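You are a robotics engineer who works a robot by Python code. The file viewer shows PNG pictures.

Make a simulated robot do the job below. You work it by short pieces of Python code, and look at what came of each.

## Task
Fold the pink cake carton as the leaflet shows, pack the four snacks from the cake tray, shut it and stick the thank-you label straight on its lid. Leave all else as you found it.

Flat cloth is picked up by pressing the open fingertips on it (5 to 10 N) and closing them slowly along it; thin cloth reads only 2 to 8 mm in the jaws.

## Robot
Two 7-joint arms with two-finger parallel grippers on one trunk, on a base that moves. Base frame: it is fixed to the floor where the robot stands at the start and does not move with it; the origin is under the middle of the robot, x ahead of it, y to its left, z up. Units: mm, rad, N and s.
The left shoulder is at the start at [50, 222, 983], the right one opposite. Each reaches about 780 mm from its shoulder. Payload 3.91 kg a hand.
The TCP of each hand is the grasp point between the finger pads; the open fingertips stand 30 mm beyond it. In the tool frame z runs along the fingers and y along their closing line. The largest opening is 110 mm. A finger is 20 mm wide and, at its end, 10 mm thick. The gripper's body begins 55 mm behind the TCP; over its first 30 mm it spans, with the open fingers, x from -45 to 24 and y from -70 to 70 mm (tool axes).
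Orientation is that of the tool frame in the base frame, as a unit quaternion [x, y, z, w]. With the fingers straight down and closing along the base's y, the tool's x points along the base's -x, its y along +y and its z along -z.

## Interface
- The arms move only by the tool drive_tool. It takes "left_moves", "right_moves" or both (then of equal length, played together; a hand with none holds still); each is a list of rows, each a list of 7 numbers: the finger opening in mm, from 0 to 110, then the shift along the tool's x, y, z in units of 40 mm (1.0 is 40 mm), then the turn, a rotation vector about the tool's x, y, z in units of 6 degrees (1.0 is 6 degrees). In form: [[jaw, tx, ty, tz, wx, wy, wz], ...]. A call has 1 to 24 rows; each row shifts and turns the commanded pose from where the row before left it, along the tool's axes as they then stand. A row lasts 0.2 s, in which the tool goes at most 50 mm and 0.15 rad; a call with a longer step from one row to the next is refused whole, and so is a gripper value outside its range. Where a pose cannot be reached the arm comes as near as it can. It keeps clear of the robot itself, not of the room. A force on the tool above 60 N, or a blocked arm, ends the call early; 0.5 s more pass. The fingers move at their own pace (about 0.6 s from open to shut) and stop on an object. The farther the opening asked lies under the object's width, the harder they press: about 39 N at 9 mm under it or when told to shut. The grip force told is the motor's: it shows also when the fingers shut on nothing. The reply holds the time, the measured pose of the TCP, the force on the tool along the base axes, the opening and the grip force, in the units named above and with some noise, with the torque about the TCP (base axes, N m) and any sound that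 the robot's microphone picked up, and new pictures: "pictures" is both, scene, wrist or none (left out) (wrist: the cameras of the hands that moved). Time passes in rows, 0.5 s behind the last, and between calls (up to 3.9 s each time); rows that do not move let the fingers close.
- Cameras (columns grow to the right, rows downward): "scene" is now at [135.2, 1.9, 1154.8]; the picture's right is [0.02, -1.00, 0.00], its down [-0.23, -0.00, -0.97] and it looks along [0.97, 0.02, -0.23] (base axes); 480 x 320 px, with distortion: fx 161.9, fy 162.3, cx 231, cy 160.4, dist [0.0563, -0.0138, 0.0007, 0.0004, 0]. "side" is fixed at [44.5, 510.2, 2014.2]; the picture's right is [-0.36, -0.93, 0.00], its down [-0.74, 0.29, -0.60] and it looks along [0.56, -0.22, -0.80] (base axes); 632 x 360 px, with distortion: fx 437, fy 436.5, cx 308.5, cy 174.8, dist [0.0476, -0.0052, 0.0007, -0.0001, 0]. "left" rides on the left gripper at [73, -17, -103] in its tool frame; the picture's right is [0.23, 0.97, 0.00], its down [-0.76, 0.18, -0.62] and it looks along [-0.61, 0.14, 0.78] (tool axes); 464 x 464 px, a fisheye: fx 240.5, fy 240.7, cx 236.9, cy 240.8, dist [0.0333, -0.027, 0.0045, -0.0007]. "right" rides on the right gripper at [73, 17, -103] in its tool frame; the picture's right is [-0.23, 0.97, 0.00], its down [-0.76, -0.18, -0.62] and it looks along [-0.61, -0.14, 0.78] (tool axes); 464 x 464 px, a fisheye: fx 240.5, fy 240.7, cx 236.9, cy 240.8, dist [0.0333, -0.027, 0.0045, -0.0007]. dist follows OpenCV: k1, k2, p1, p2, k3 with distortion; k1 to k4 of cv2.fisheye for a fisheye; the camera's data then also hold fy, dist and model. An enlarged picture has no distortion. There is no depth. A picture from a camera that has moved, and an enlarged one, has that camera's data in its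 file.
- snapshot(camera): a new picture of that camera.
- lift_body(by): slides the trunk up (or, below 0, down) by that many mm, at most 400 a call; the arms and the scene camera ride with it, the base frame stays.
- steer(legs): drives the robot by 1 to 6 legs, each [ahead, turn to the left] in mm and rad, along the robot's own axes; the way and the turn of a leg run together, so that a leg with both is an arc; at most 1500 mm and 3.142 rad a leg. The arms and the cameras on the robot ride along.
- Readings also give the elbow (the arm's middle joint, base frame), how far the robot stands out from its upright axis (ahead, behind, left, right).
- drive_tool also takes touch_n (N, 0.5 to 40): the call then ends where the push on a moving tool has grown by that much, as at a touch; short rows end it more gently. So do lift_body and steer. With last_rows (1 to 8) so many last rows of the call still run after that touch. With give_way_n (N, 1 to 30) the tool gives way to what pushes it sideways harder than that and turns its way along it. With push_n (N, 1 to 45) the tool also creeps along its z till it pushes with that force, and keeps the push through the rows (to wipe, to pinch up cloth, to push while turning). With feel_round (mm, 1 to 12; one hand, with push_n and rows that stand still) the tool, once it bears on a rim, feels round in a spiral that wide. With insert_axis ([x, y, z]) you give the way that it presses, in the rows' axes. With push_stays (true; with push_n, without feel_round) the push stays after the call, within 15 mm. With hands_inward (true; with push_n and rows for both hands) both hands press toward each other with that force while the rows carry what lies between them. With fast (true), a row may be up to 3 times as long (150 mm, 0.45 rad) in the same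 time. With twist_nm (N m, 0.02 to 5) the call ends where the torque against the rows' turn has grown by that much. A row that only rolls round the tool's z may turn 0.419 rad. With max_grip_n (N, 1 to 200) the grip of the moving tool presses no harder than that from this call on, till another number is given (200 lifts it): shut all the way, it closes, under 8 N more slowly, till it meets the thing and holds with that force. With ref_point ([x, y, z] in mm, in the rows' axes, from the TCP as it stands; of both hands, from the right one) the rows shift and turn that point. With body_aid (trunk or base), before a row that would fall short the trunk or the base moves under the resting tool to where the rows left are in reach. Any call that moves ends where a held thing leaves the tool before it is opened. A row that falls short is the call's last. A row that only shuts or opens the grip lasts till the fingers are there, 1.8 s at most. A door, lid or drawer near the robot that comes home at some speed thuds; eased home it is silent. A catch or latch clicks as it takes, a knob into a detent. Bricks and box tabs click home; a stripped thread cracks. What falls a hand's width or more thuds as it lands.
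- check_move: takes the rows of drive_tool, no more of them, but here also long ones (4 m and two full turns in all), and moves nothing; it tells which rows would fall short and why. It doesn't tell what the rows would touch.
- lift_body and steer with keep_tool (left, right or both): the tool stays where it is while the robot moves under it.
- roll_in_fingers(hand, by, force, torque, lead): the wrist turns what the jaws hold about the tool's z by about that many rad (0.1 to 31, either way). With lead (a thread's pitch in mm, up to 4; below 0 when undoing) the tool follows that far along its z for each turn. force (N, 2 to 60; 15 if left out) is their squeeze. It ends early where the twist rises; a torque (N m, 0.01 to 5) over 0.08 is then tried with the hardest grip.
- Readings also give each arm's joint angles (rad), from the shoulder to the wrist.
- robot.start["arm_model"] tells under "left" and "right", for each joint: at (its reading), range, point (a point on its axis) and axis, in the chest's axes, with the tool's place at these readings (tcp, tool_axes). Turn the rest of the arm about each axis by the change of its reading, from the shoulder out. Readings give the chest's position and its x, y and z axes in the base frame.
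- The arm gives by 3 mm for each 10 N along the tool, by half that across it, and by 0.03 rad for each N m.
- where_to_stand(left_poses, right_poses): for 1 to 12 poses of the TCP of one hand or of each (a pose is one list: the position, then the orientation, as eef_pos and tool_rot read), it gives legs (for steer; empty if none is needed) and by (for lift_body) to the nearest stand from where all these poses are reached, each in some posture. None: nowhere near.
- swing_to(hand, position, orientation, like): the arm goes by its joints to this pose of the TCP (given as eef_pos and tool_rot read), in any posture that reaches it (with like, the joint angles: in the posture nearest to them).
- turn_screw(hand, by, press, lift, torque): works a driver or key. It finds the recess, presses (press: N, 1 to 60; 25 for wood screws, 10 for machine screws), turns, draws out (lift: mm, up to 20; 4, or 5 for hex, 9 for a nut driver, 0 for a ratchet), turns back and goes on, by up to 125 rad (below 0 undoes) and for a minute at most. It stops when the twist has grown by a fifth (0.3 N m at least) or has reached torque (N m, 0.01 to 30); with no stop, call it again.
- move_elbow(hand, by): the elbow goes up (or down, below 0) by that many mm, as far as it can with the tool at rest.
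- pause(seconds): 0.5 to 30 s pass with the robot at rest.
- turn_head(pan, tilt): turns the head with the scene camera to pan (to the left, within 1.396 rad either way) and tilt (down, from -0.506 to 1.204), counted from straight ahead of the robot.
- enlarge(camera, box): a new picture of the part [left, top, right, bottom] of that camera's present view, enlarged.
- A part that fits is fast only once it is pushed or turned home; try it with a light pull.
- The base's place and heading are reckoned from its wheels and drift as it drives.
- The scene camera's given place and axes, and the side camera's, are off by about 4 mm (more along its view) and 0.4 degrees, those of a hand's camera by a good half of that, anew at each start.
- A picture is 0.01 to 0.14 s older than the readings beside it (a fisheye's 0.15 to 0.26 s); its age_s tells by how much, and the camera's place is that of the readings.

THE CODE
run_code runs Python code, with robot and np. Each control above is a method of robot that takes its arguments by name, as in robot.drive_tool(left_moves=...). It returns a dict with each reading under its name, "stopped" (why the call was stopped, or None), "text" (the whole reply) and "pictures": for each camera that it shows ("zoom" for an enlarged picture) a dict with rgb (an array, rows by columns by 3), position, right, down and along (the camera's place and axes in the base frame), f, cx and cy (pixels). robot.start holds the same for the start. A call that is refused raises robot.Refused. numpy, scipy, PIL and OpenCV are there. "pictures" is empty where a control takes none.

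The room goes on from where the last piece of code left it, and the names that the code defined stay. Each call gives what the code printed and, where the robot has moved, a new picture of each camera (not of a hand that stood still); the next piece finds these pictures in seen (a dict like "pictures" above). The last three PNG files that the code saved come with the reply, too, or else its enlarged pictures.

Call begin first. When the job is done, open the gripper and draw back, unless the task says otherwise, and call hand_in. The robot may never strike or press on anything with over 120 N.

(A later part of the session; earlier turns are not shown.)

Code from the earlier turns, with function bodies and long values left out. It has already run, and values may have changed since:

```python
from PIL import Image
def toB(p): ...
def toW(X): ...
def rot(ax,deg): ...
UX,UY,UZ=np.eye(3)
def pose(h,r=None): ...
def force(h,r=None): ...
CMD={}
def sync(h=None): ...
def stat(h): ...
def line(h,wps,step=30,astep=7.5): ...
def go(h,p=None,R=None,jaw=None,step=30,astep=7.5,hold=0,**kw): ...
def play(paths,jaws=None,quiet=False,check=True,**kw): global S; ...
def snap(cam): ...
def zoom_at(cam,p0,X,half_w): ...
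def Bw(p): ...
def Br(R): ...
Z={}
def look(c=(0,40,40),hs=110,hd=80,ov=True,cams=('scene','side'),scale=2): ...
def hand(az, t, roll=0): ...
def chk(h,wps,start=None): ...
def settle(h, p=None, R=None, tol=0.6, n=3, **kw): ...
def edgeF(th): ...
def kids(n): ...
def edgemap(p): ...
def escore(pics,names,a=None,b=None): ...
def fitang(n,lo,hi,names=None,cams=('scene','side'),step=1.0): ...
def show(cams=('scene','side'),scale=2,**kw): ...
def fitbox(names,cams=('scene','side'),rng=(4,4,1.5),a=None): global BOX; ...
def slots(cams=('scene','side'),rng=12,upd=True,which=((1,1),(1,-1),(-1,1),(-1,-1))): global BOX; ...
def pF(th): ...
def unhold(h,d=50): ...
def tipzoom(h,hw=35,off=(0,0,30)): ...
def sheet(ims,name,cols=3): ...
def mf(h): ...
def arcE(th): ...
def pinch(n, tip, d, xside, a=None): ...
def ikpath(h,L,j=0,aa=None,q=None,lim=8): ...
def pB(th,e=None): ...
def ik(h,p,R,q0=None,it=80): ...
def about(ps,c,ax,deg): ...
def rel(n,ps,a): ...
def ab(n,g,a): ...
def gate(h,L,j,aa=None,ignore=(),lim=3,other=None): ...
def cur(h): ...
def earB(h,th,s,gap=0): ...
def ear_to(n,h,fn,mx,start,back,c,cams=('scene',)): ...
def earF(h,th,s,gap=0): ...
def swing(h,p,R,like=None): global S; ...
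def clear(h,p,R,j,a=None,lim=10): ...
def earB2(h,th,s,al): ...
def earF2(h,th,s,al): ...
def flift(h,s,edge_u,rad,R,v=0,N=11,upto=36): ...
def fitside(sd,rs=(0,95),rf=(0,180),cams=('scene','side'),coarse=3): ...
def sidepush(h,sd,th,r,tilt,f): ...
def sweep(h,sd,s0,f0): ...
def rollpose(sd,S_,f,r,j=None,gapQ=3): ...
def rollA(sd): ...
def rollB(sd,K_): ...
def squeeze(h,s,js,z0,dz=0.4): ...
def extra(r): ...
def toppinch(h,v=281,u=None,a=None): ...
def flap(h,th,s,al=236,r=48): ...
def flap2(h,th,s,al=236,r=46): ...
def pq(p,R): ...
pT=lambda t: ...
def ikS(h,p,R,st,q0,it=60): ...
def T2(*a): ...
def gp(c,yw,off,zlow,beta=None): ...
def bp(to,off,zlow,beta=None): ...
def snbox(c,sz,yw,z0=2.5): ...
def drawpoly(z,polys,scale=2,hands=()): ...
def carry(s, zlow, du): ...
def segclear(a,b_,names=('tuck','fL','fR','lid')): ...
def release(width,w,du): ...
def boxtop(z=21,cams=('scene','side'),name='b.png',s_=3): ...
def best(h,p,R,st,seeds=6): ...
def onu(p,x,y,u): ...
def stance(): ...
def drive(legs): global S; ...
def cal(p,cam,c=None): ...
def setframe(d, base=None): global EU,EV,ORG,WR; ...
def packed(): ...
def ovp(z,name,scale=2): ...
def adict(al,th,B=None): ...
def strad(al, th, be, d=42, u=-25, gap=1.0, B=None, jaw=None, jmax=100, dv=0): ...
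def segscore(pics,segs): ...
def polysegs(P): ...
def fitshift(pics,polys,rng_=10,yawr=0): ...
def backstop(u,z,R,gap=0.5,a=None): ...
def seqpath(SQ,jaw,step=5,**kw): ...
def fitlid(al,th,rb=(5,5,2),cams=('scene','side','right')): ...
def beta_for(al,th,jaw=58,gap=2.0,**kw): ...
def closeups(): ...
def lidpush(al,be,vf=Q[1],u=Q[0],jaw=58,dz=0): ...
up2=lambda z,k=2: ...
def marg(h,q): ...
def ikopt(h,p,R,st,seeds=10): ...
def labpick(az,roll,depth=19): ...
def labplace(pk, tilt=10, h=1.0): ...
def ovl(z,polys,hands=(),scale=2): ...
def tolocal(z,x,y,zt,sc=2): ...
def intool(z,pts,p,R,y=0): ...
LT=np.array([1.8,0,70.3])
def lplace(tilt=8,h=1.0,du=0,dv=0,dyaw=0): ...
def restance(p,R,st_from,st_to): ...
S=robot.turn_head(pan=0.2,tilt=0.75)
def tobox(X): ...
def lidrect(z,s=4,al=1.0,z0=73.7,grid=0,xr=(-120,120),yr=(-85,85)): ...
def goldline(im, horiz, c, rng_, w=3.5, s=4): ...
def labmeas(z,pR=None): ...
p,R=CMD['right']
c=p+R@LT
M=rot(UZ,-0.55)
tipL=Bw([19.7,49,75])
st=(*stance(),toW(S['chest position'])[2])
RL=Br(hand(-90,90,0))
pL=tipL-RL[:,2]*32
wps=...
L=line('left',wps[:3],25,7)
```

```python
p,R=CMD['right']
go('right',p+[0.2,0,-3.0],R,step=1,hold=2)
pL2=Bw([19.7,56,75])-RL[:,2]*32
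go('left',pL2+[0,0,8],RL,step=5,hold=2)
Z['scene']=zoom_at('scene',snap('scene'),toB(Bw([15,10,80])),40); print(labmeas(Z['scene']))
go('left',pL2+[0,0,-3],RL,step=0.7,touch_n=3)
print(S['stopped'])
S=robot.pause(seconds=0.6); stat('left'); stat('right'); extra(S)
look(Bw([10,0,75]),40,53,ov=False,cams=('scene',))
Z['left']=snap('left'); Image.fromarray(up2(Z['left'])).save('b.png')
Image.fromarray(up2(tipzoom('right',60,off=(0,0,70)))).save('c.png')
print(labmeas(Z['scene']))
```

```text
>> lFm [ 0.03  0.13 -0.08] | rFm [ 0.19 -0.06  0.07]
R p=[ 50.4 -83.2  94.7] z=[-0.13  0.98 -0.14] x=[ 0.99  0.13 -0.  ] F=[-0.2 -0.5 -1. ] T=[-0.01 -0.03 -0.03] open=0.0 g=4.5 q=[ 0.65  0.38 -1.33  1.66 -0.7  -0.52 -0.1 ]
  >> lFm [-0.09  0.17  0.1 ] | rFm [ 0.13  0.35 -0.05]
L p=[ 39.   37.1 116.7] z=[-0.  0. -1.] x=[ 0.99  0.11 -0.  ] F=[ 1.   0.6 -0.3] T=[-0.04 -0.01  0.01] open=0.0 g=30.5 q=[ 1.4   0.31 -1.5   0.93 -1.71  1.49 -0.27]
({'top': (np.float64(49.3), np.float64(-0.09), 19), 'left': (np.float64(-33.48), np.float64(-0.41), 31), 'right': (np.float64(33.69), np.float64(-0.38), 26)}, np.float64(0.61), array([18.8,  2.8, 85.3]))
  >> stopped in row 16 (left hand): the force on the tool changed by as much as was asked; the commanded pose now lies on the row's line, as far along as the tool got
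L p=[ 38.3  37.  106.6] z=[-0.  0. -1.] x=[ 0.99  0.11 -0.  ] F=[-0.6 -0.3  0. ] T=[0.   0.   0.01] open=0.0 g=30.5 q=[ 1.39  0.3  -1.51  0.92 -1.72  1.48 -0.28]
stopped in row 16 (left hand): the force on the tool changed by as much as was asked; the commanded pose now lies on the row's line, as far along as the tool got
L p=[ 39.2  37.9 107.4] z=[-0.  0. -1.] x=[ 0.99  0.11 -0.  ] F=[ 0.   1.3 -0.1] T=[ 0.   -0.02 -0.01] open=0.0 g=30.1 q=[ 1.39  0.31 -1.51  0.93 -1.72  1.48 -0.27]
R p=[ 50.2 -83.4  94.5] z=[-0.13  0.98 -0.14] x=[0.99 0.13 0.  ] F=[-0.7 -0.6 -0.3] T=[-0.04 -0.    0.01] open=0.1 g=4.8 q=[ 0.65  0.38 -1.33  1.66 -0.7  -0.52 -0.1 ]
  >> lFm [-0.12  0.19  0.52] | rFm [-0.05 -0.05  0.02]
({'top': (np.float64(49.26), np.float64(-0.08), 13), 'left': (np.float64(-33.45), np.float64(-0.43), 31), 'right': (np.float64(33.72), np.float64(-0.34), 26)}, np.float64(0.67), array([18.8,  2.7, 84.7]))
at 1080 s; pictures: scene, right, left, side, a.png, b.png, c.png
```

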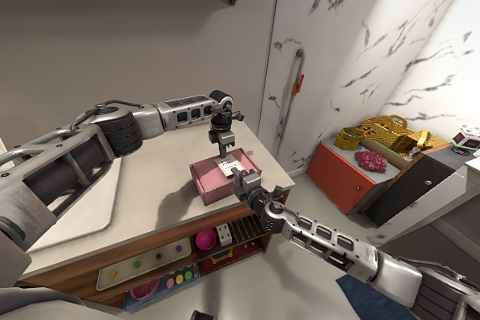

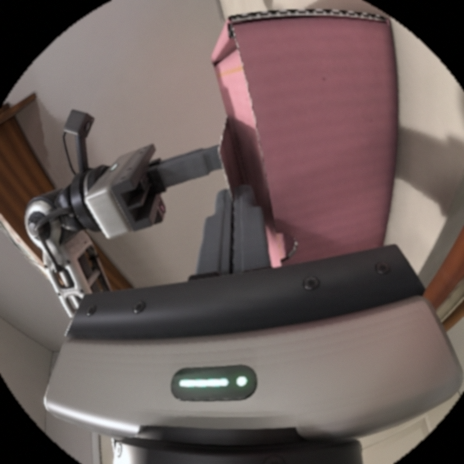

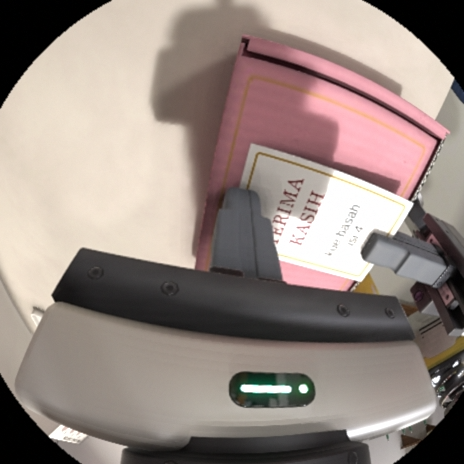

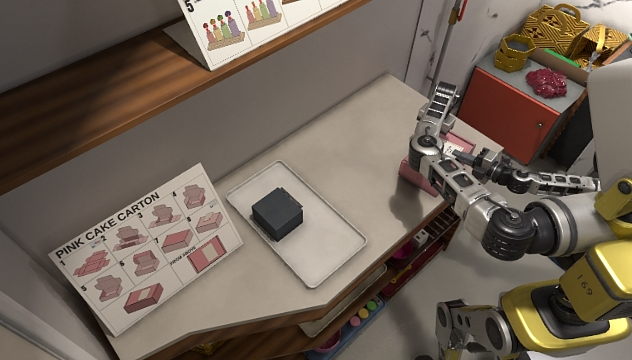

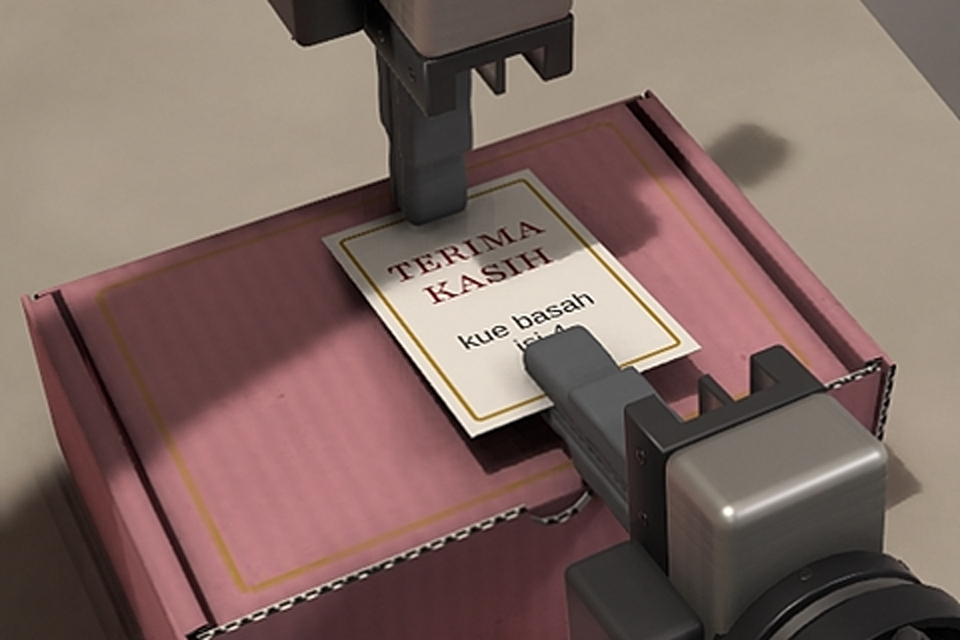

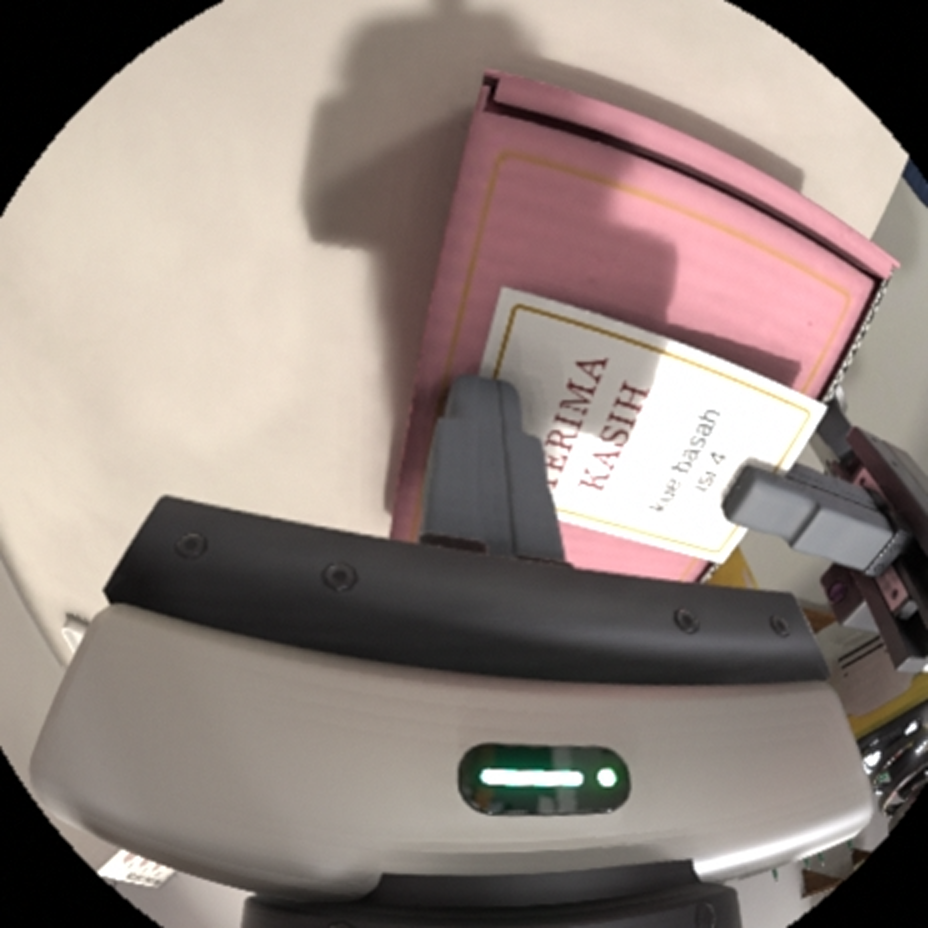

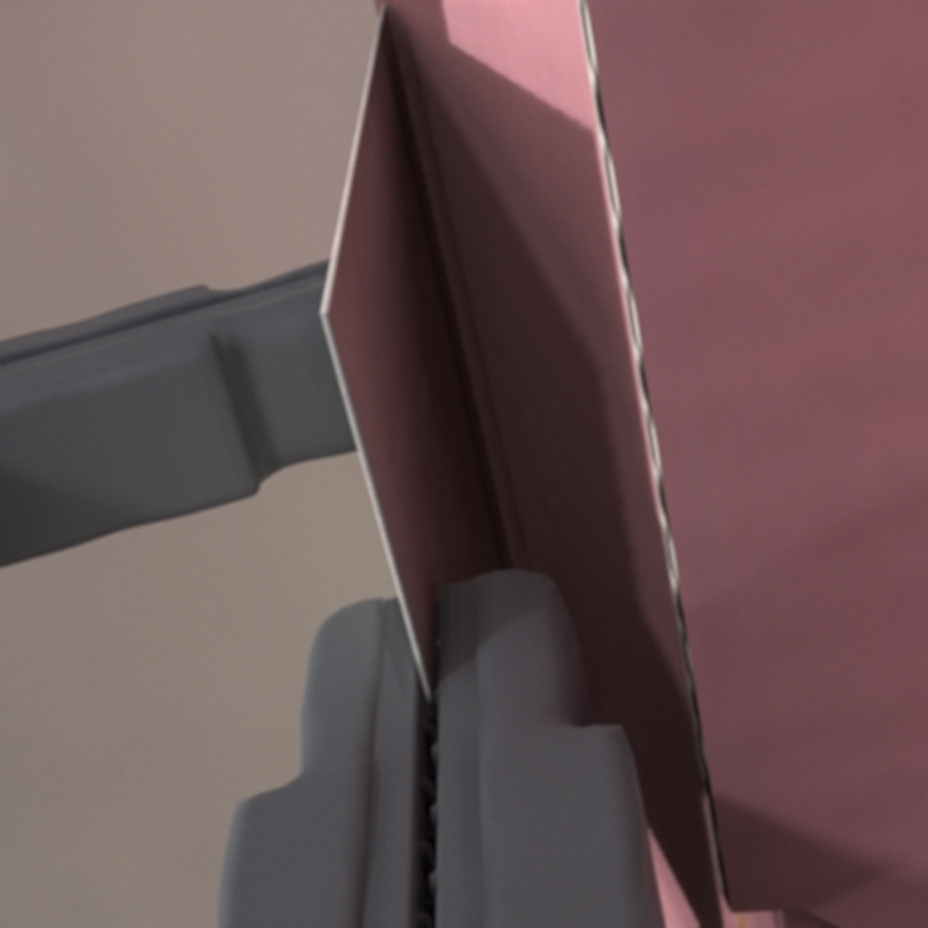

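```python
sync('left')
play({'left':[CMD['left']]*6},push_n=5,push_stays=True,check=False)
stat('right')
p,R=CMD['right']
play({'right':[(p+[0,0,0.7],R),(p+[0,0,1.5],R),(p+[0,0,2],R),(p+[0,0,2],R),(p+[0,0,2],R)]},{'right':6})
stat('left')
look(Bw([10,0,75]),40,53,ov=False,cams=('scene',))
Z['left']=snap('left'); Image.fromarray(up2(Z['left'])).save('b.png')
Image.fromarray(up2(tipzoom('right',60,off=(0,0,70)))).save('c.png')
print(labmeas(Z['scene']))
```

```text
>> lFm [-0.26 -0.43  4.35] | left_still pressing with: 5 | rFm [-0.14  0.3  -0.97]
L p=[ 38.8  37.1 106.9] z=[-0.  0. -1.] x=[ 0.99  0.11 -0.  ] F=[ 0.2 -0.9  5. ] T=[-0.04 -0.    0.  ] open=0.0 g=30.3 q=[ 1.39  0.3  -1.5   0.92 -1.72  1.48 -0.27]
R p=[ 50.3 -83.4  94.5] z=[-0.12  0.98 -0.14] x=[0.99 0.13 0.  ] F=[ 0.4 -0.4 -0.4] T=[-0.02  0.04  0.04] open=0.1 g=4.9 q=[ 0.65  0.38 -1.33  1.66 -0.7  -0.52 -0.1 ]
  >> lFm [-0.54 -0.09  5.04] | left_still pressing with: 5 | rFm [-0.01  0.23 -0.76]
R p=[ 51.2 -83.   95.8] z=[-0.12  0.98 -0.14] x=[0.99 0.13 0.  ] F=[-0.4 -0.7 -1.6] T=[-0.    0.02 -0.03] open=6.6 g=0.1 q=[ 0.65  0.38 -1.33  1.66 -0.69 -0.52 -0.1 ]
L p=[ 39.   37.1 106.8] z=[-0.  0. -1.] x=[ 0.99  0.11 -0.  ] F=[-1.5 -0.4  4.5] T=[-0.07  0.02  0.01] open=0.0 g=30.7 q=[ 1.39  0.3  -1.5   0.92 -1.72  1.47 -0.27]
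({'top': (np.float64(49.53), np.float64(0.14), 12), 'left': (np.float64(-35.21), np.float64(-0.64), 31), 'right': (np.float64(31.57), np.float64(-0.67), 25)}, np.float64(0.61), array([19.9,  2.9, 86. ]))
at 1084 s; pictures: scene, right, side, a.png, b.png, c.png
```

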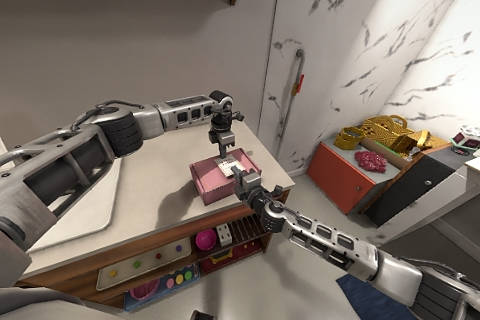

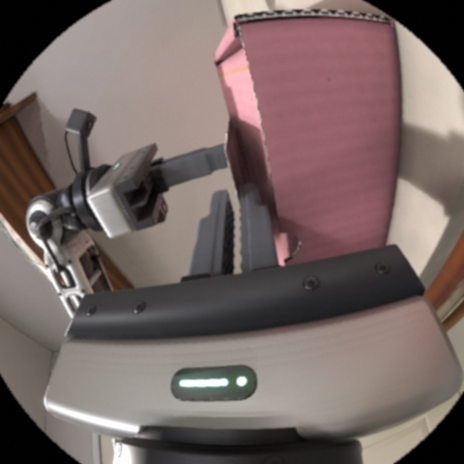

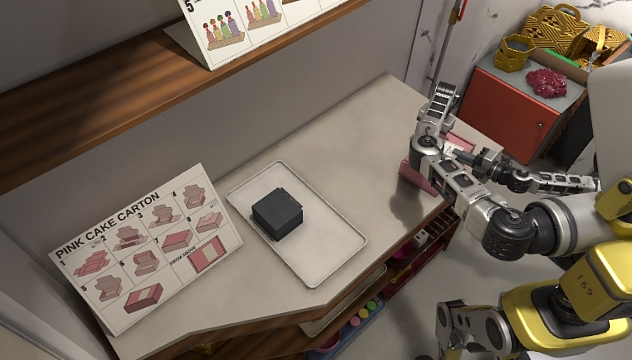

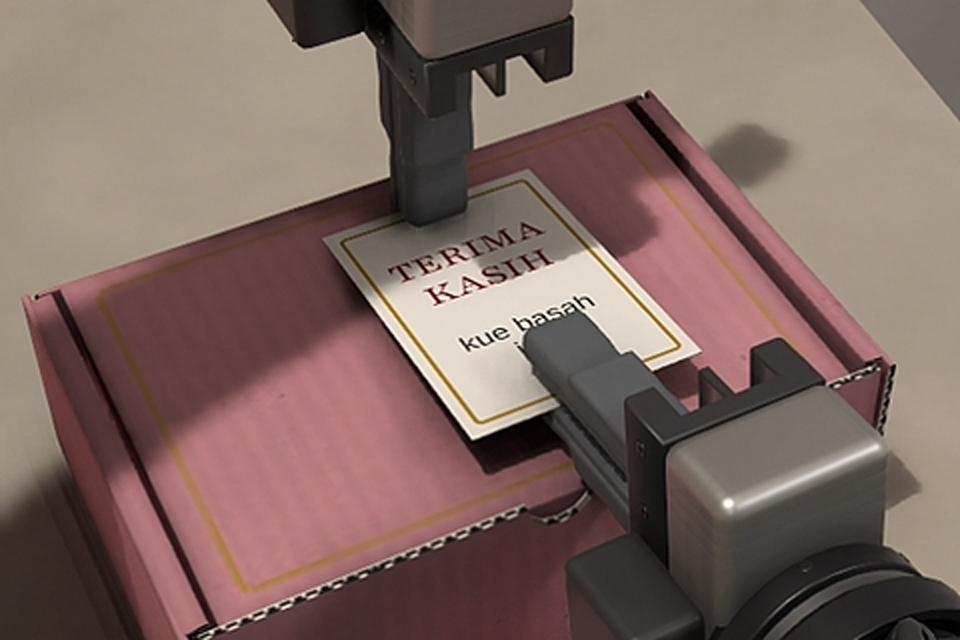

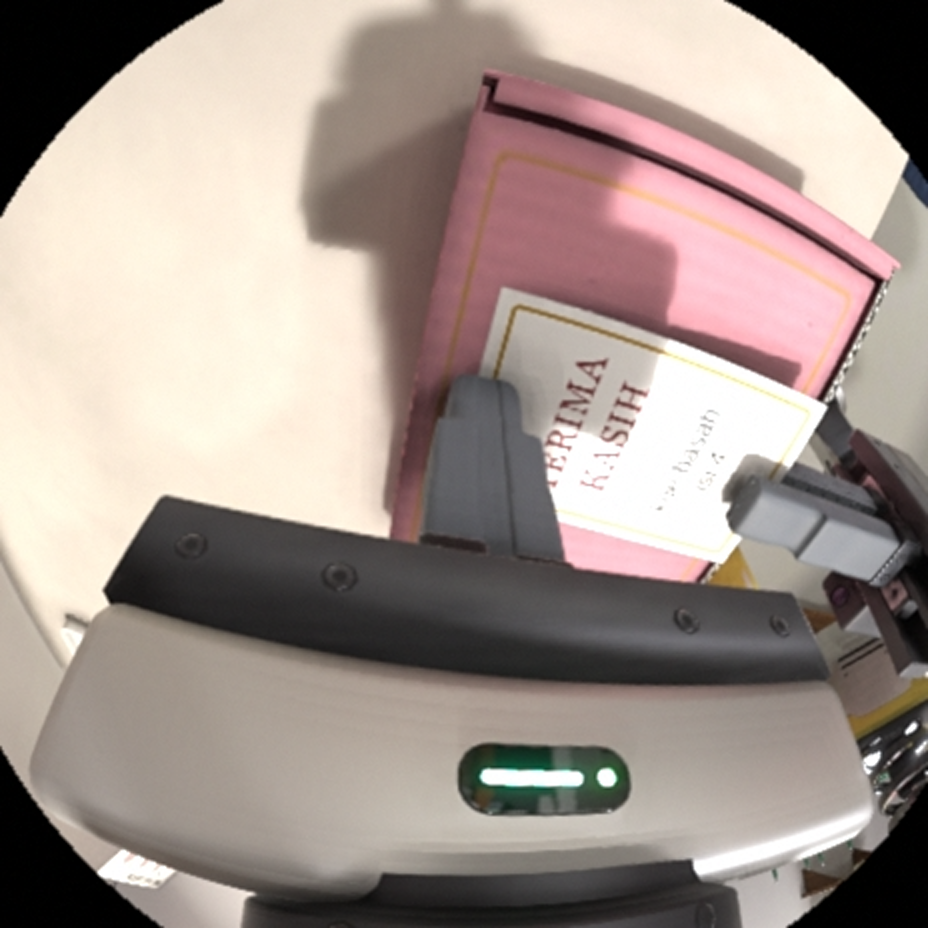

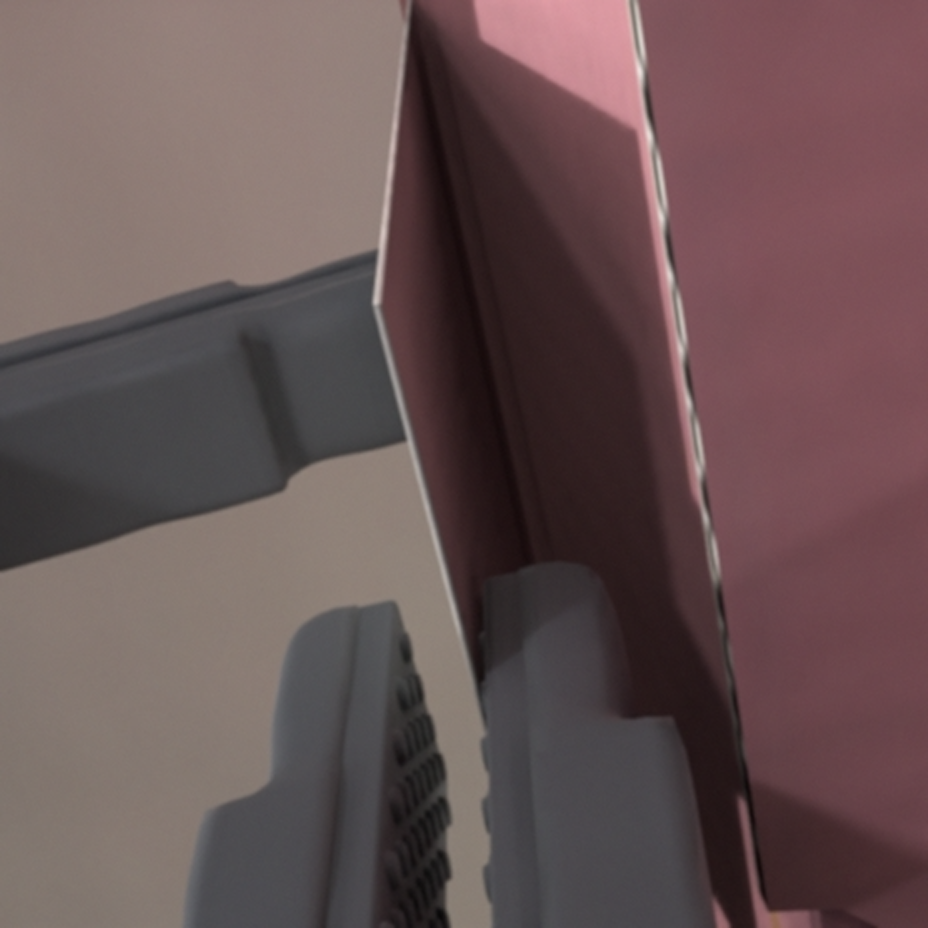

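```python
p,R=CMD['right']
go('right',p-R[:,2]*10,R,step=1.5,hold=2)
look(Bw([10,0,75]),40,53,ov=False,cams=('scene',))
Z['left']=snap('left'); Image.fromarray(up2(Z['left'])).save('b.png')
```

```text
>> lFm [-0.66  0.39  4.97] | left_still pressing with: 5 | rFm [ 0.48 -0.54 -0.25]
R p=[ 52.3 -92.2  95.4] z=[-0.12  0.98 -0.14] x=[0.99 0.12 0.  ] F=[ 0.7 -0.3 -0.6] T=[ 0.02 -0.02  0.  ] open=6.6 g=0.5 q=[ 0.64  0.41 -1.33  1.71 -0.69 -0.54 -0.11]
at 1086 s; pictures: scene, right, side, a.png, b.png
```

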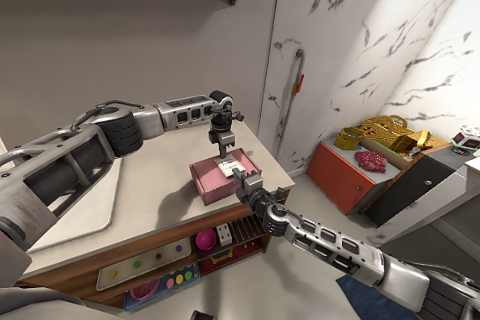

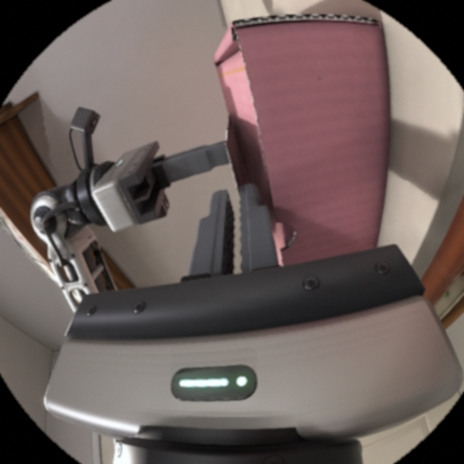

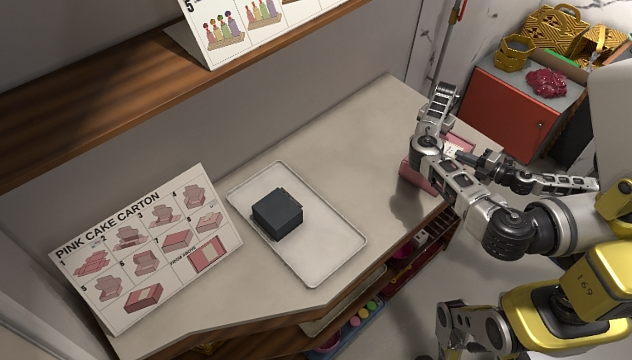

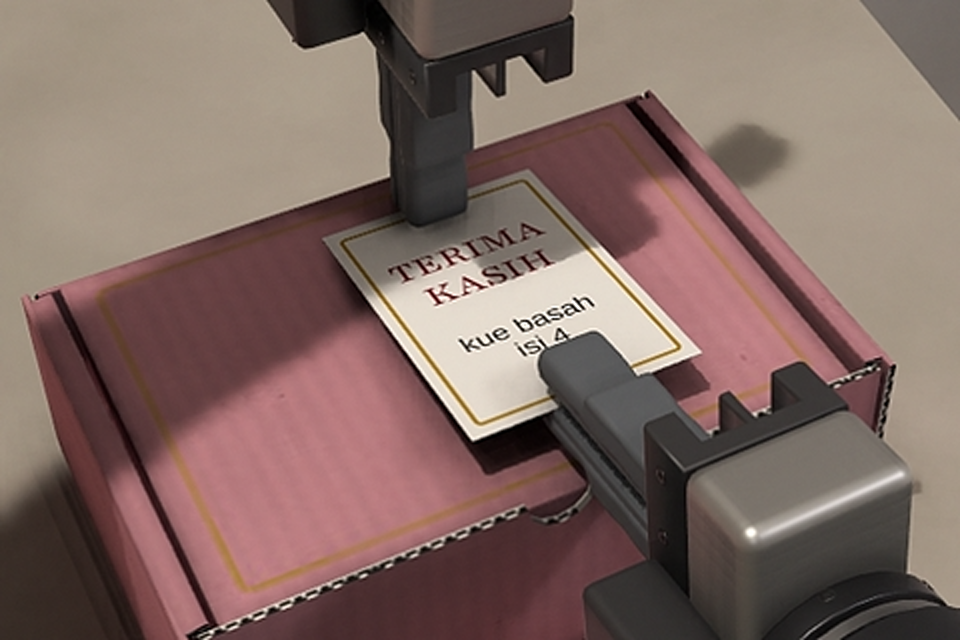

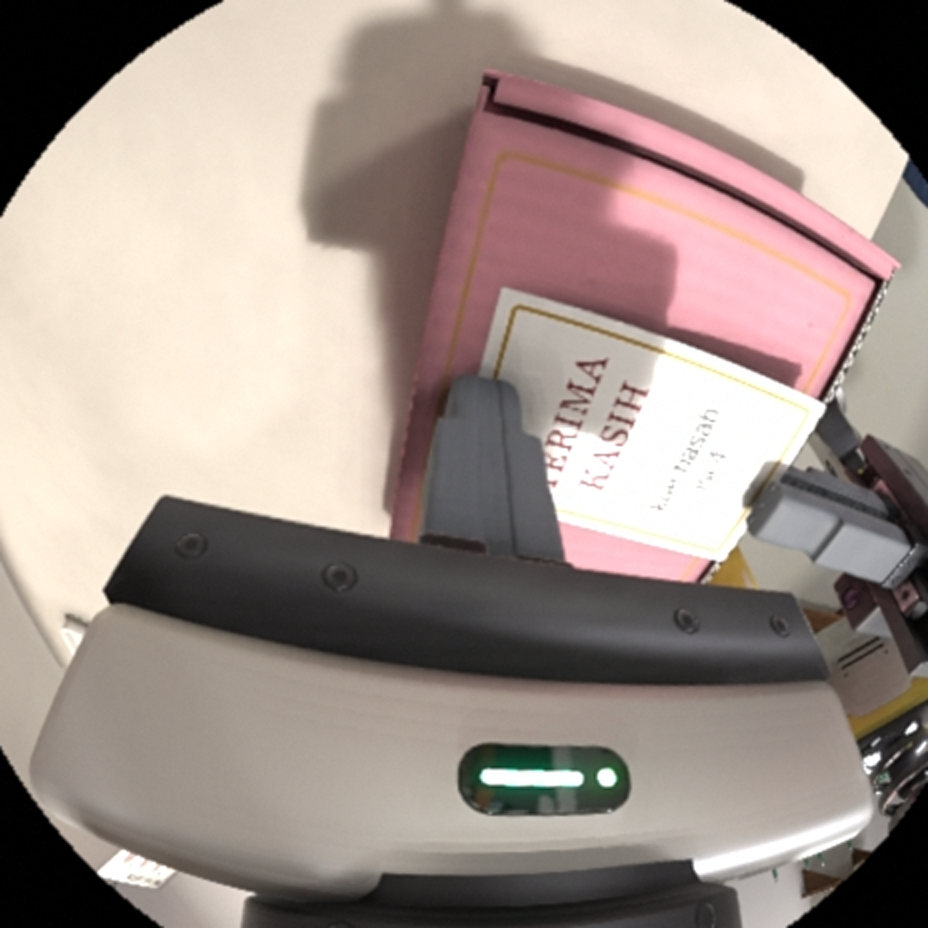

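```python
p,R=CMD['right']; d=R[:,2]*[1,1,0]; d/=np.linalg.norm(d)
go('right',p-d*14,R,step=1.2,hold=2)
go('right',p-d*60+[0,0,15],R,step=10,hold=2)
look(Bw([10,0,75]),40,53,ov=False,cams=('scene',))
Z['left']=snap('left'); Image.fromarray(up2(Z['left'])).save('b.png')
Image.fromarray(lidrect(Z['scene'],al=1.6,z0=73.3,grid=10)).save('c.png')
```

```text
>> lFm [-0.41 -0.03  4.74] | left_still pressing with: 5 | rFm [ 0.24 -0.36 -0.22]
R p=[  55.7 -106.7   96.2] z=[-0.12  0.98 -0.14] x=[0.99 0.13 0.  ] F=[ 0.3 -1.1 -0.3] T=[ 0.03  0.01 -0.03] open=6.4 g=0.1 q=[ 0.61  0.45 -1.33  1.76 -0.7  -0.55 -0.11]
  >> lFm [-0.17  0.08  4.22] | left_still pressing with: 5 | rFm [-0.09  0.14  0.21]
R p=[  59.7 -153.3  110.9] z=[-0.12  0.98 -0.14] x=[0.99 0.13 0.  ] F=[1.  0.5 0. ] T=[ 0.   -0.02  0.  ] open=6.4 g=0.0 q=[ 0.57  0.58 -1.34  1.96 -0.69 -0.61 -0.15]
at 1090 s; pictures: scene, right, side, a.png, b.png, c.png
```

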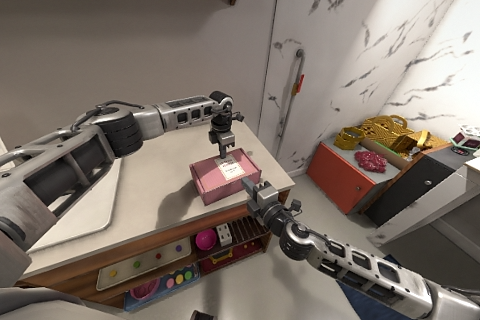

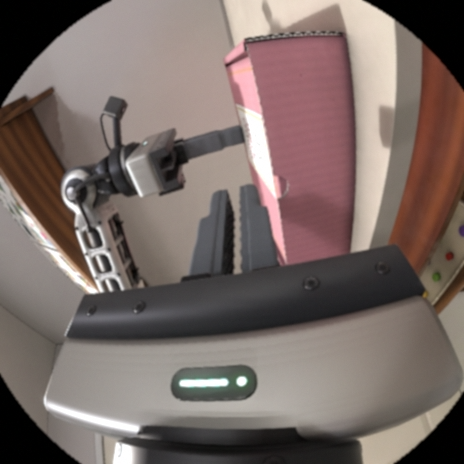

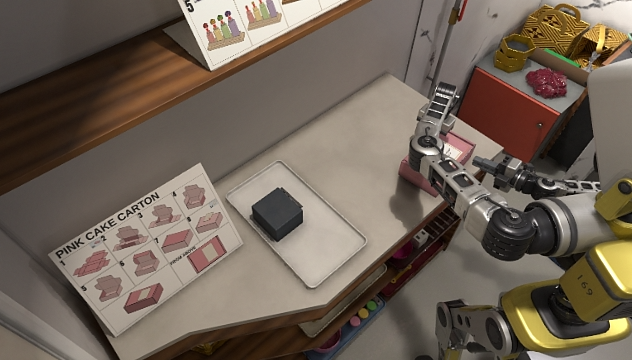

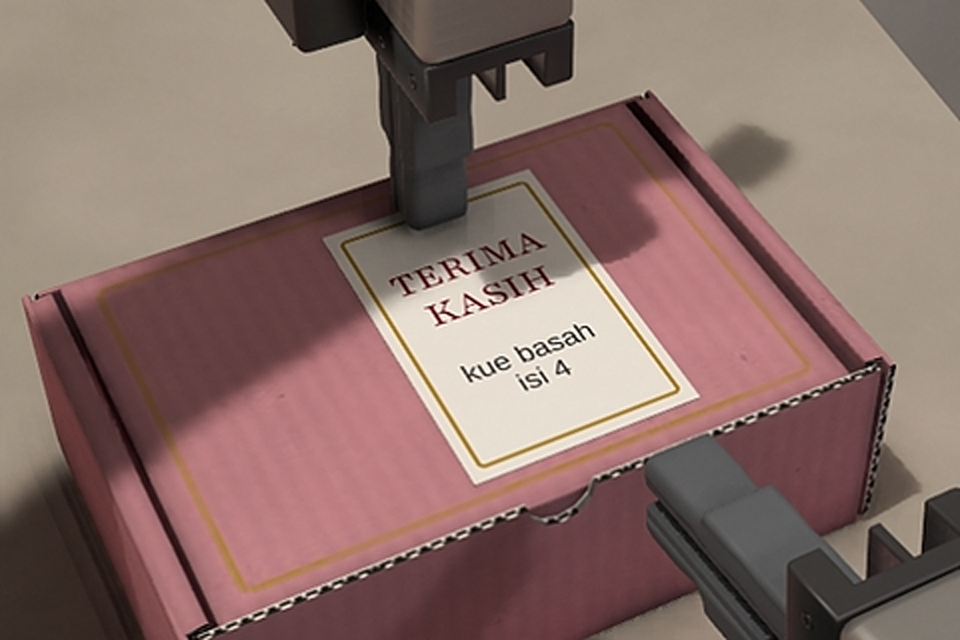

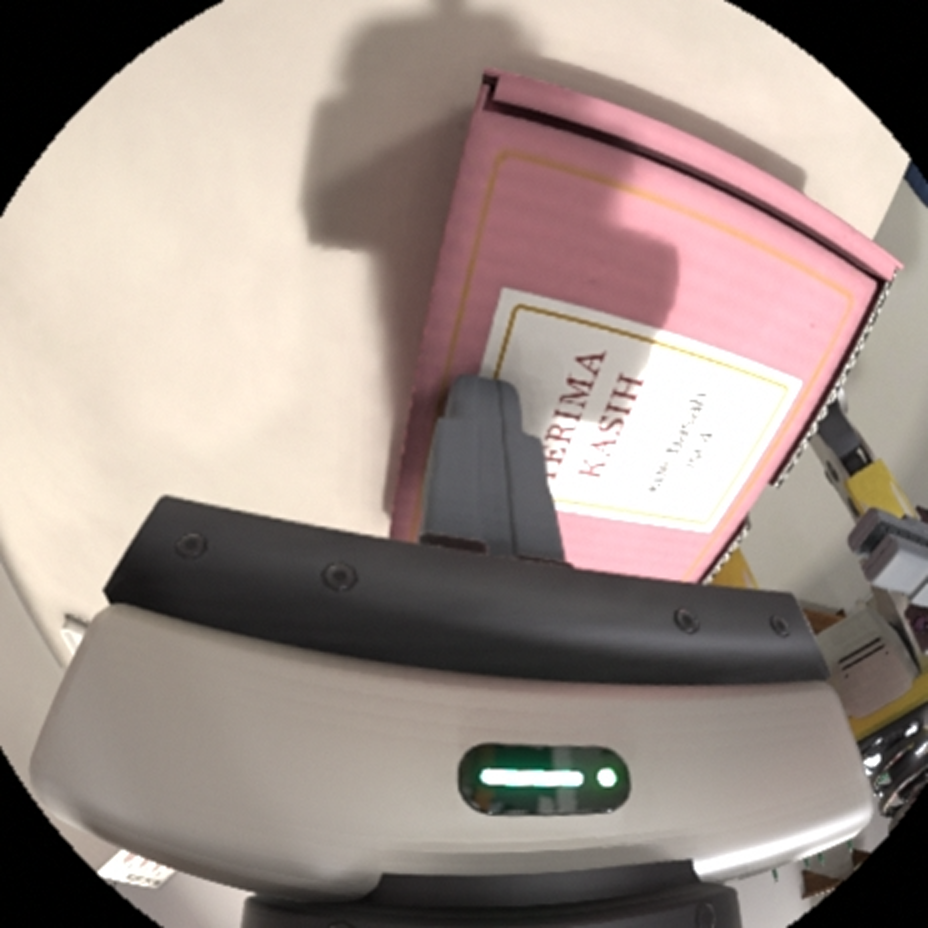

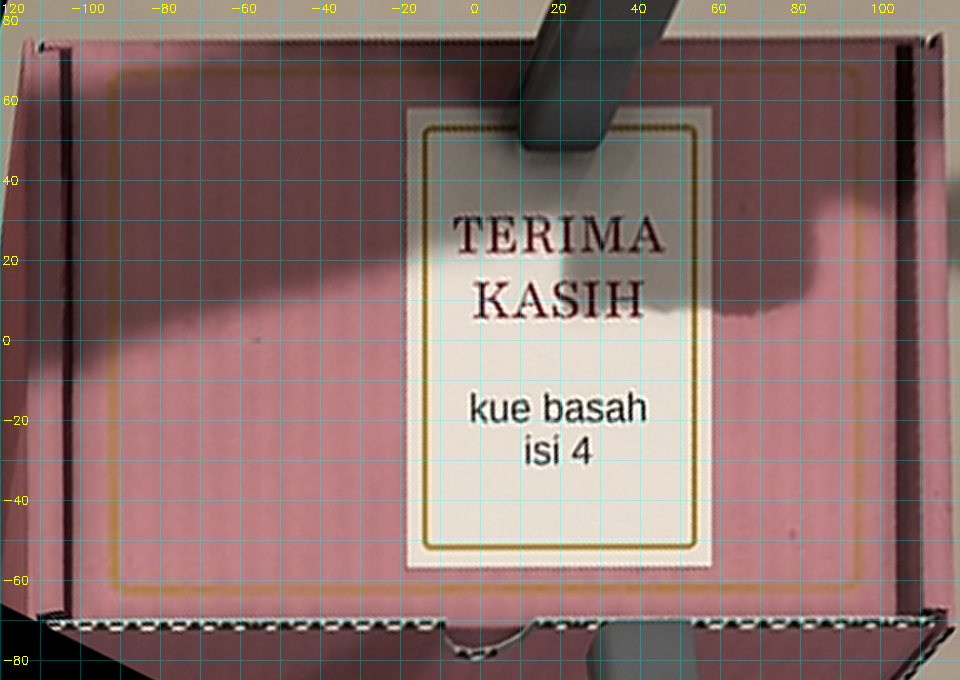

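```python
def press(u,v,F=7,rows=8):
    p,R=CMD['left']
    go('left',[p[0],p[1],116],RL,step=5,quiet=True)
    t=Bw([u,v,0]); zt=105.5-(56-v)*0.028
    go('left',[t[0],t[1],116],RL,step=20,quiet=True)
    go('left',[t[0],t[1],zt+3],RL,step=4,quiet=True)
    go('left',[t[0],t[1],zt-3],RL,step=0.8,touch_n=3,quiet=True)
    z0=pose('left')[0][2]
    play({'left':[CMD['left']]*rows},push_n=F,check=False,quiet=True)
    print((u,v),'touch z',round(z0,1),'pressed',tobox(pose('left')[0]).round(1),force('left').round(1))
sync('left')
press(19,1,7)
look(Bw([10,0,75]),40,53,ov=False,cams=('scene',))
Image.fromarray(lidrect(Z['scene'],al=1.6,z0=73.3,grid=10)).save('c.png')
```

```text
>> stopped in row 5 (left hand): the force on the tool changed by as much as was asked; the commanded pose now lies on the row's line, as far along as the tool got
  >> lFm [-1.44 -0.28  6.21] | rFm [-0.02  0.04 -0.07]
(19, 1) touch z 104.7 pressed [ 18.3   1.1 104.4] [-2.4 -1.1  7.6]
at 1096 s; pictures: scene, left, side, a.png, c.png
```

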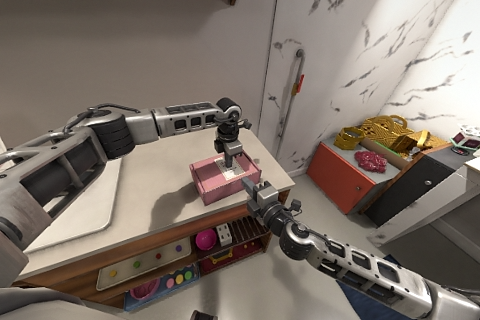

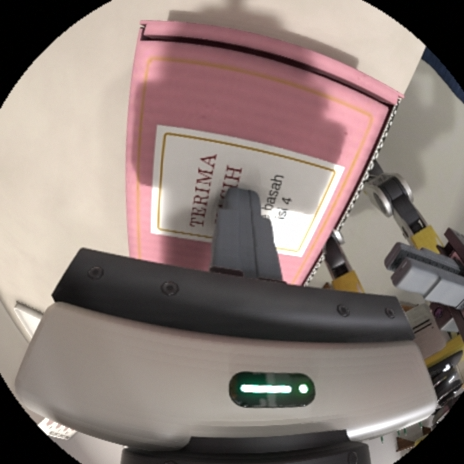

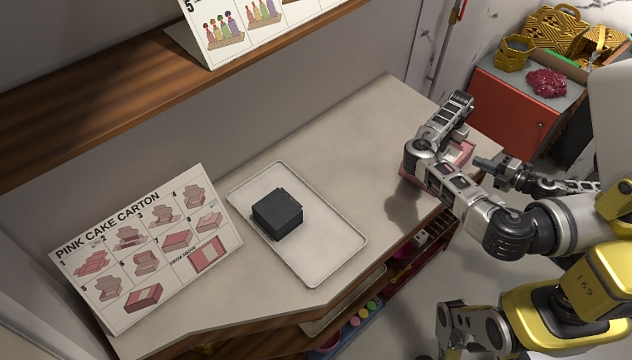

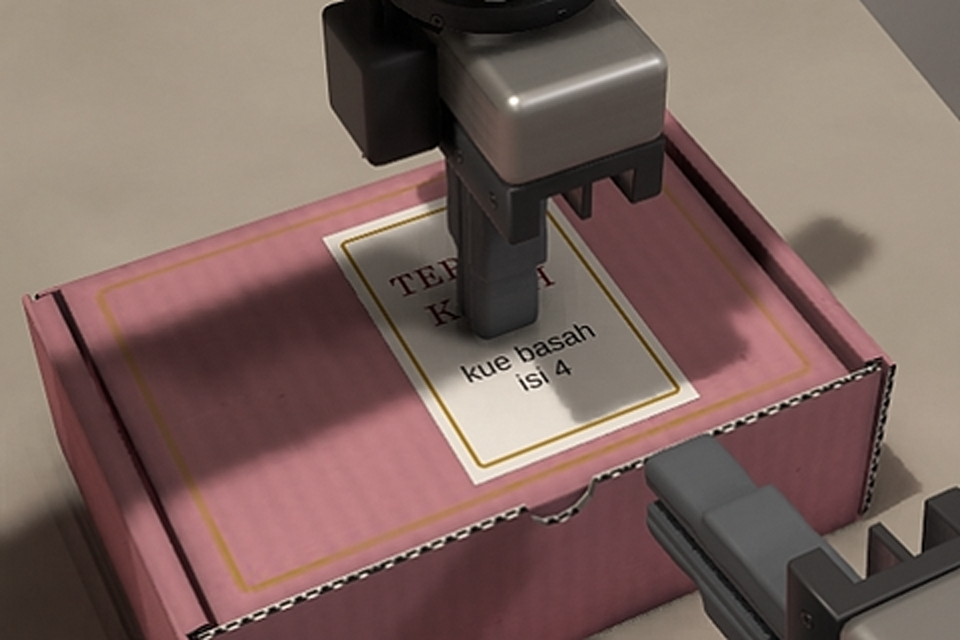

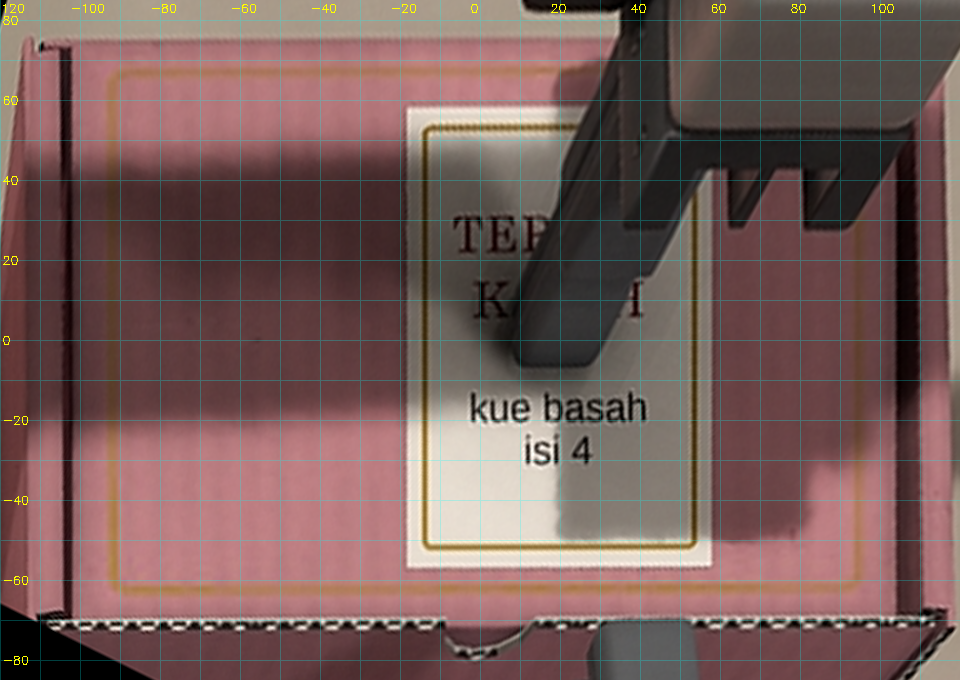

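```python
p,R=CMD['right']; go('right',p+[40,-50,25],R,step=15,quiet=True)
for u,v in ((-6,45),(44,45),(44,1),(44,-43),(19,-43),(-6,-43),(-6,1)):
    press(u,v,7,rows=7)
press(19,1,12,rows=10)
p,R=CMD['left']; go('left',[p[0],p[1],125],RL,step=4); go('left',[p[0]-10,p[1]+40,190],RL,step=20)
look(Bw([0,0,65]),42,53,ov=False,cams=('scene',))
Image.fromarray(lidrect(Z['scene'],al=1.6,z0=73.3,grid=10)).save('c.png')
```

```text
>> stopped in row 3 (left hand): the force on the tool changed by as much as was asked; the commanded pose now lies on the row's line, as far along as the tool got
  >> lFm [-1.16 -0.8   5.96] | rFm [-0.05 -0.14  0.22]
(-6, 45) touch z 106.5 pressed [ -4.9  45.1 106. ] [-1.7 -0.9  7.8]
  >> stopped in row 4 (left hand): the force on the tool changed by as much as was asked; the commanded pose now lies on the row's line, as far along as the tool got
  >> lFm [0.02 1.07 5.81] | rFm [ 0.17 -0.03 -0.08]
(44, 45) touch z 106.0 pressed [ 42.8  45.7 105.5] [-0.2  1.   6.7]
  >> stopped in row 3 (left hand): the force on the tool changed by as much as was asked; the commanded pose now lies on the row's line, as far along as the tool got
  >> lFm [-0.88 -0.3   6.15] | rFm [-0.06  0.02 -0.19]
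(44, 1) touch z 104.2 pressed [ 44.5   0.7 103.9] [-1.6 -0.3  7.4]
  >> stopped in row 3 (left hand): the force on the tool changed by as much as was asked; the commanded pose now lies on the row's line, as far along as the tool got
  >> lFm [-1.19 -0.51  6.49] | rFm [ 0.15  0.01 -0.13]
(44, -43) touch z 103.3 pressed [ 44.4 -44.4 102.9] [-1.3  0.4  7.3]
  >> stopped in row 3 (left hand): the force on the tool changed by as much as was asked; the commanded pose now lies on the row's line, as far along as the tool got
  >> lFm [-1.77 -0.13  6.17] | rFm [-0.22  0.17  0.12]
(19, -43) touch z 103.2 pressed [ 19.5 -40.4 102.9] [-2.  -0.2  6.1]
  >> stopped in row 5 (left hand): the force on the tool changed by as much as was asked; the commanded pose now lies on the row's line, as far along as the tool got
  >> lFm [-0.87 -0.22  6.53] | rFm [-0.05 -0.01 -0.13]
(-6, -43) touch z 102.5 pressed [ -4.4 -45.3 102.1] [-2.  -0.7  7.8]
  >> stopped in row 3 (left hand): the force on the tool changed by as much as was asked; the commanded pose now lies on the row's line, as far along as the tool got
  >> lFm [-1.39 -0.18  6.52] | rFm [0.04 0.21 0.08]
(-6, 1) touch z 104.6 pressed [ -7.    1.3 104.2] [-1.6 -0.3  7.3]
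  >> stopped in row 3 (left hand): the force on the tool changed by as much as was asked; the commanded pose now lies on the row's line, as far along as the tool got
  >> lFm [-2.33 -0.99 10.63] | rFm [ 0.03 -0.06  0.19]
(19, 1) touch z 103.5 pressed [ 18.6   1.  103. ] [-2.8 -1.6 11.8]
L p=[ 43.6 -15.2 118.8] z=[ 0.  0. -1.] x=[0.99 0.11 0.  ] F=[-1.2 -0.3 -0.4] T=[0.   0.01 0.01] open=0.0 g=29.7 q=[ 1.39  0.37 -1.51  1.21 -1.73  1.51 -0.05]
L p=[ 34.   23.5 186.3] z=[ 0.  0. -1.] x=[0.99 0.11 0.  ] F=[-0.3  0.1 -0.1] T=[-0.03  0.03 -0.03] open=0.0 g=30.2 q=[ 1.5   0.38 -1.46  1.09 -1.67  1.62 -0.18]
at 1145 s; pictures: scene, right, left, side, a.png, c.png
```

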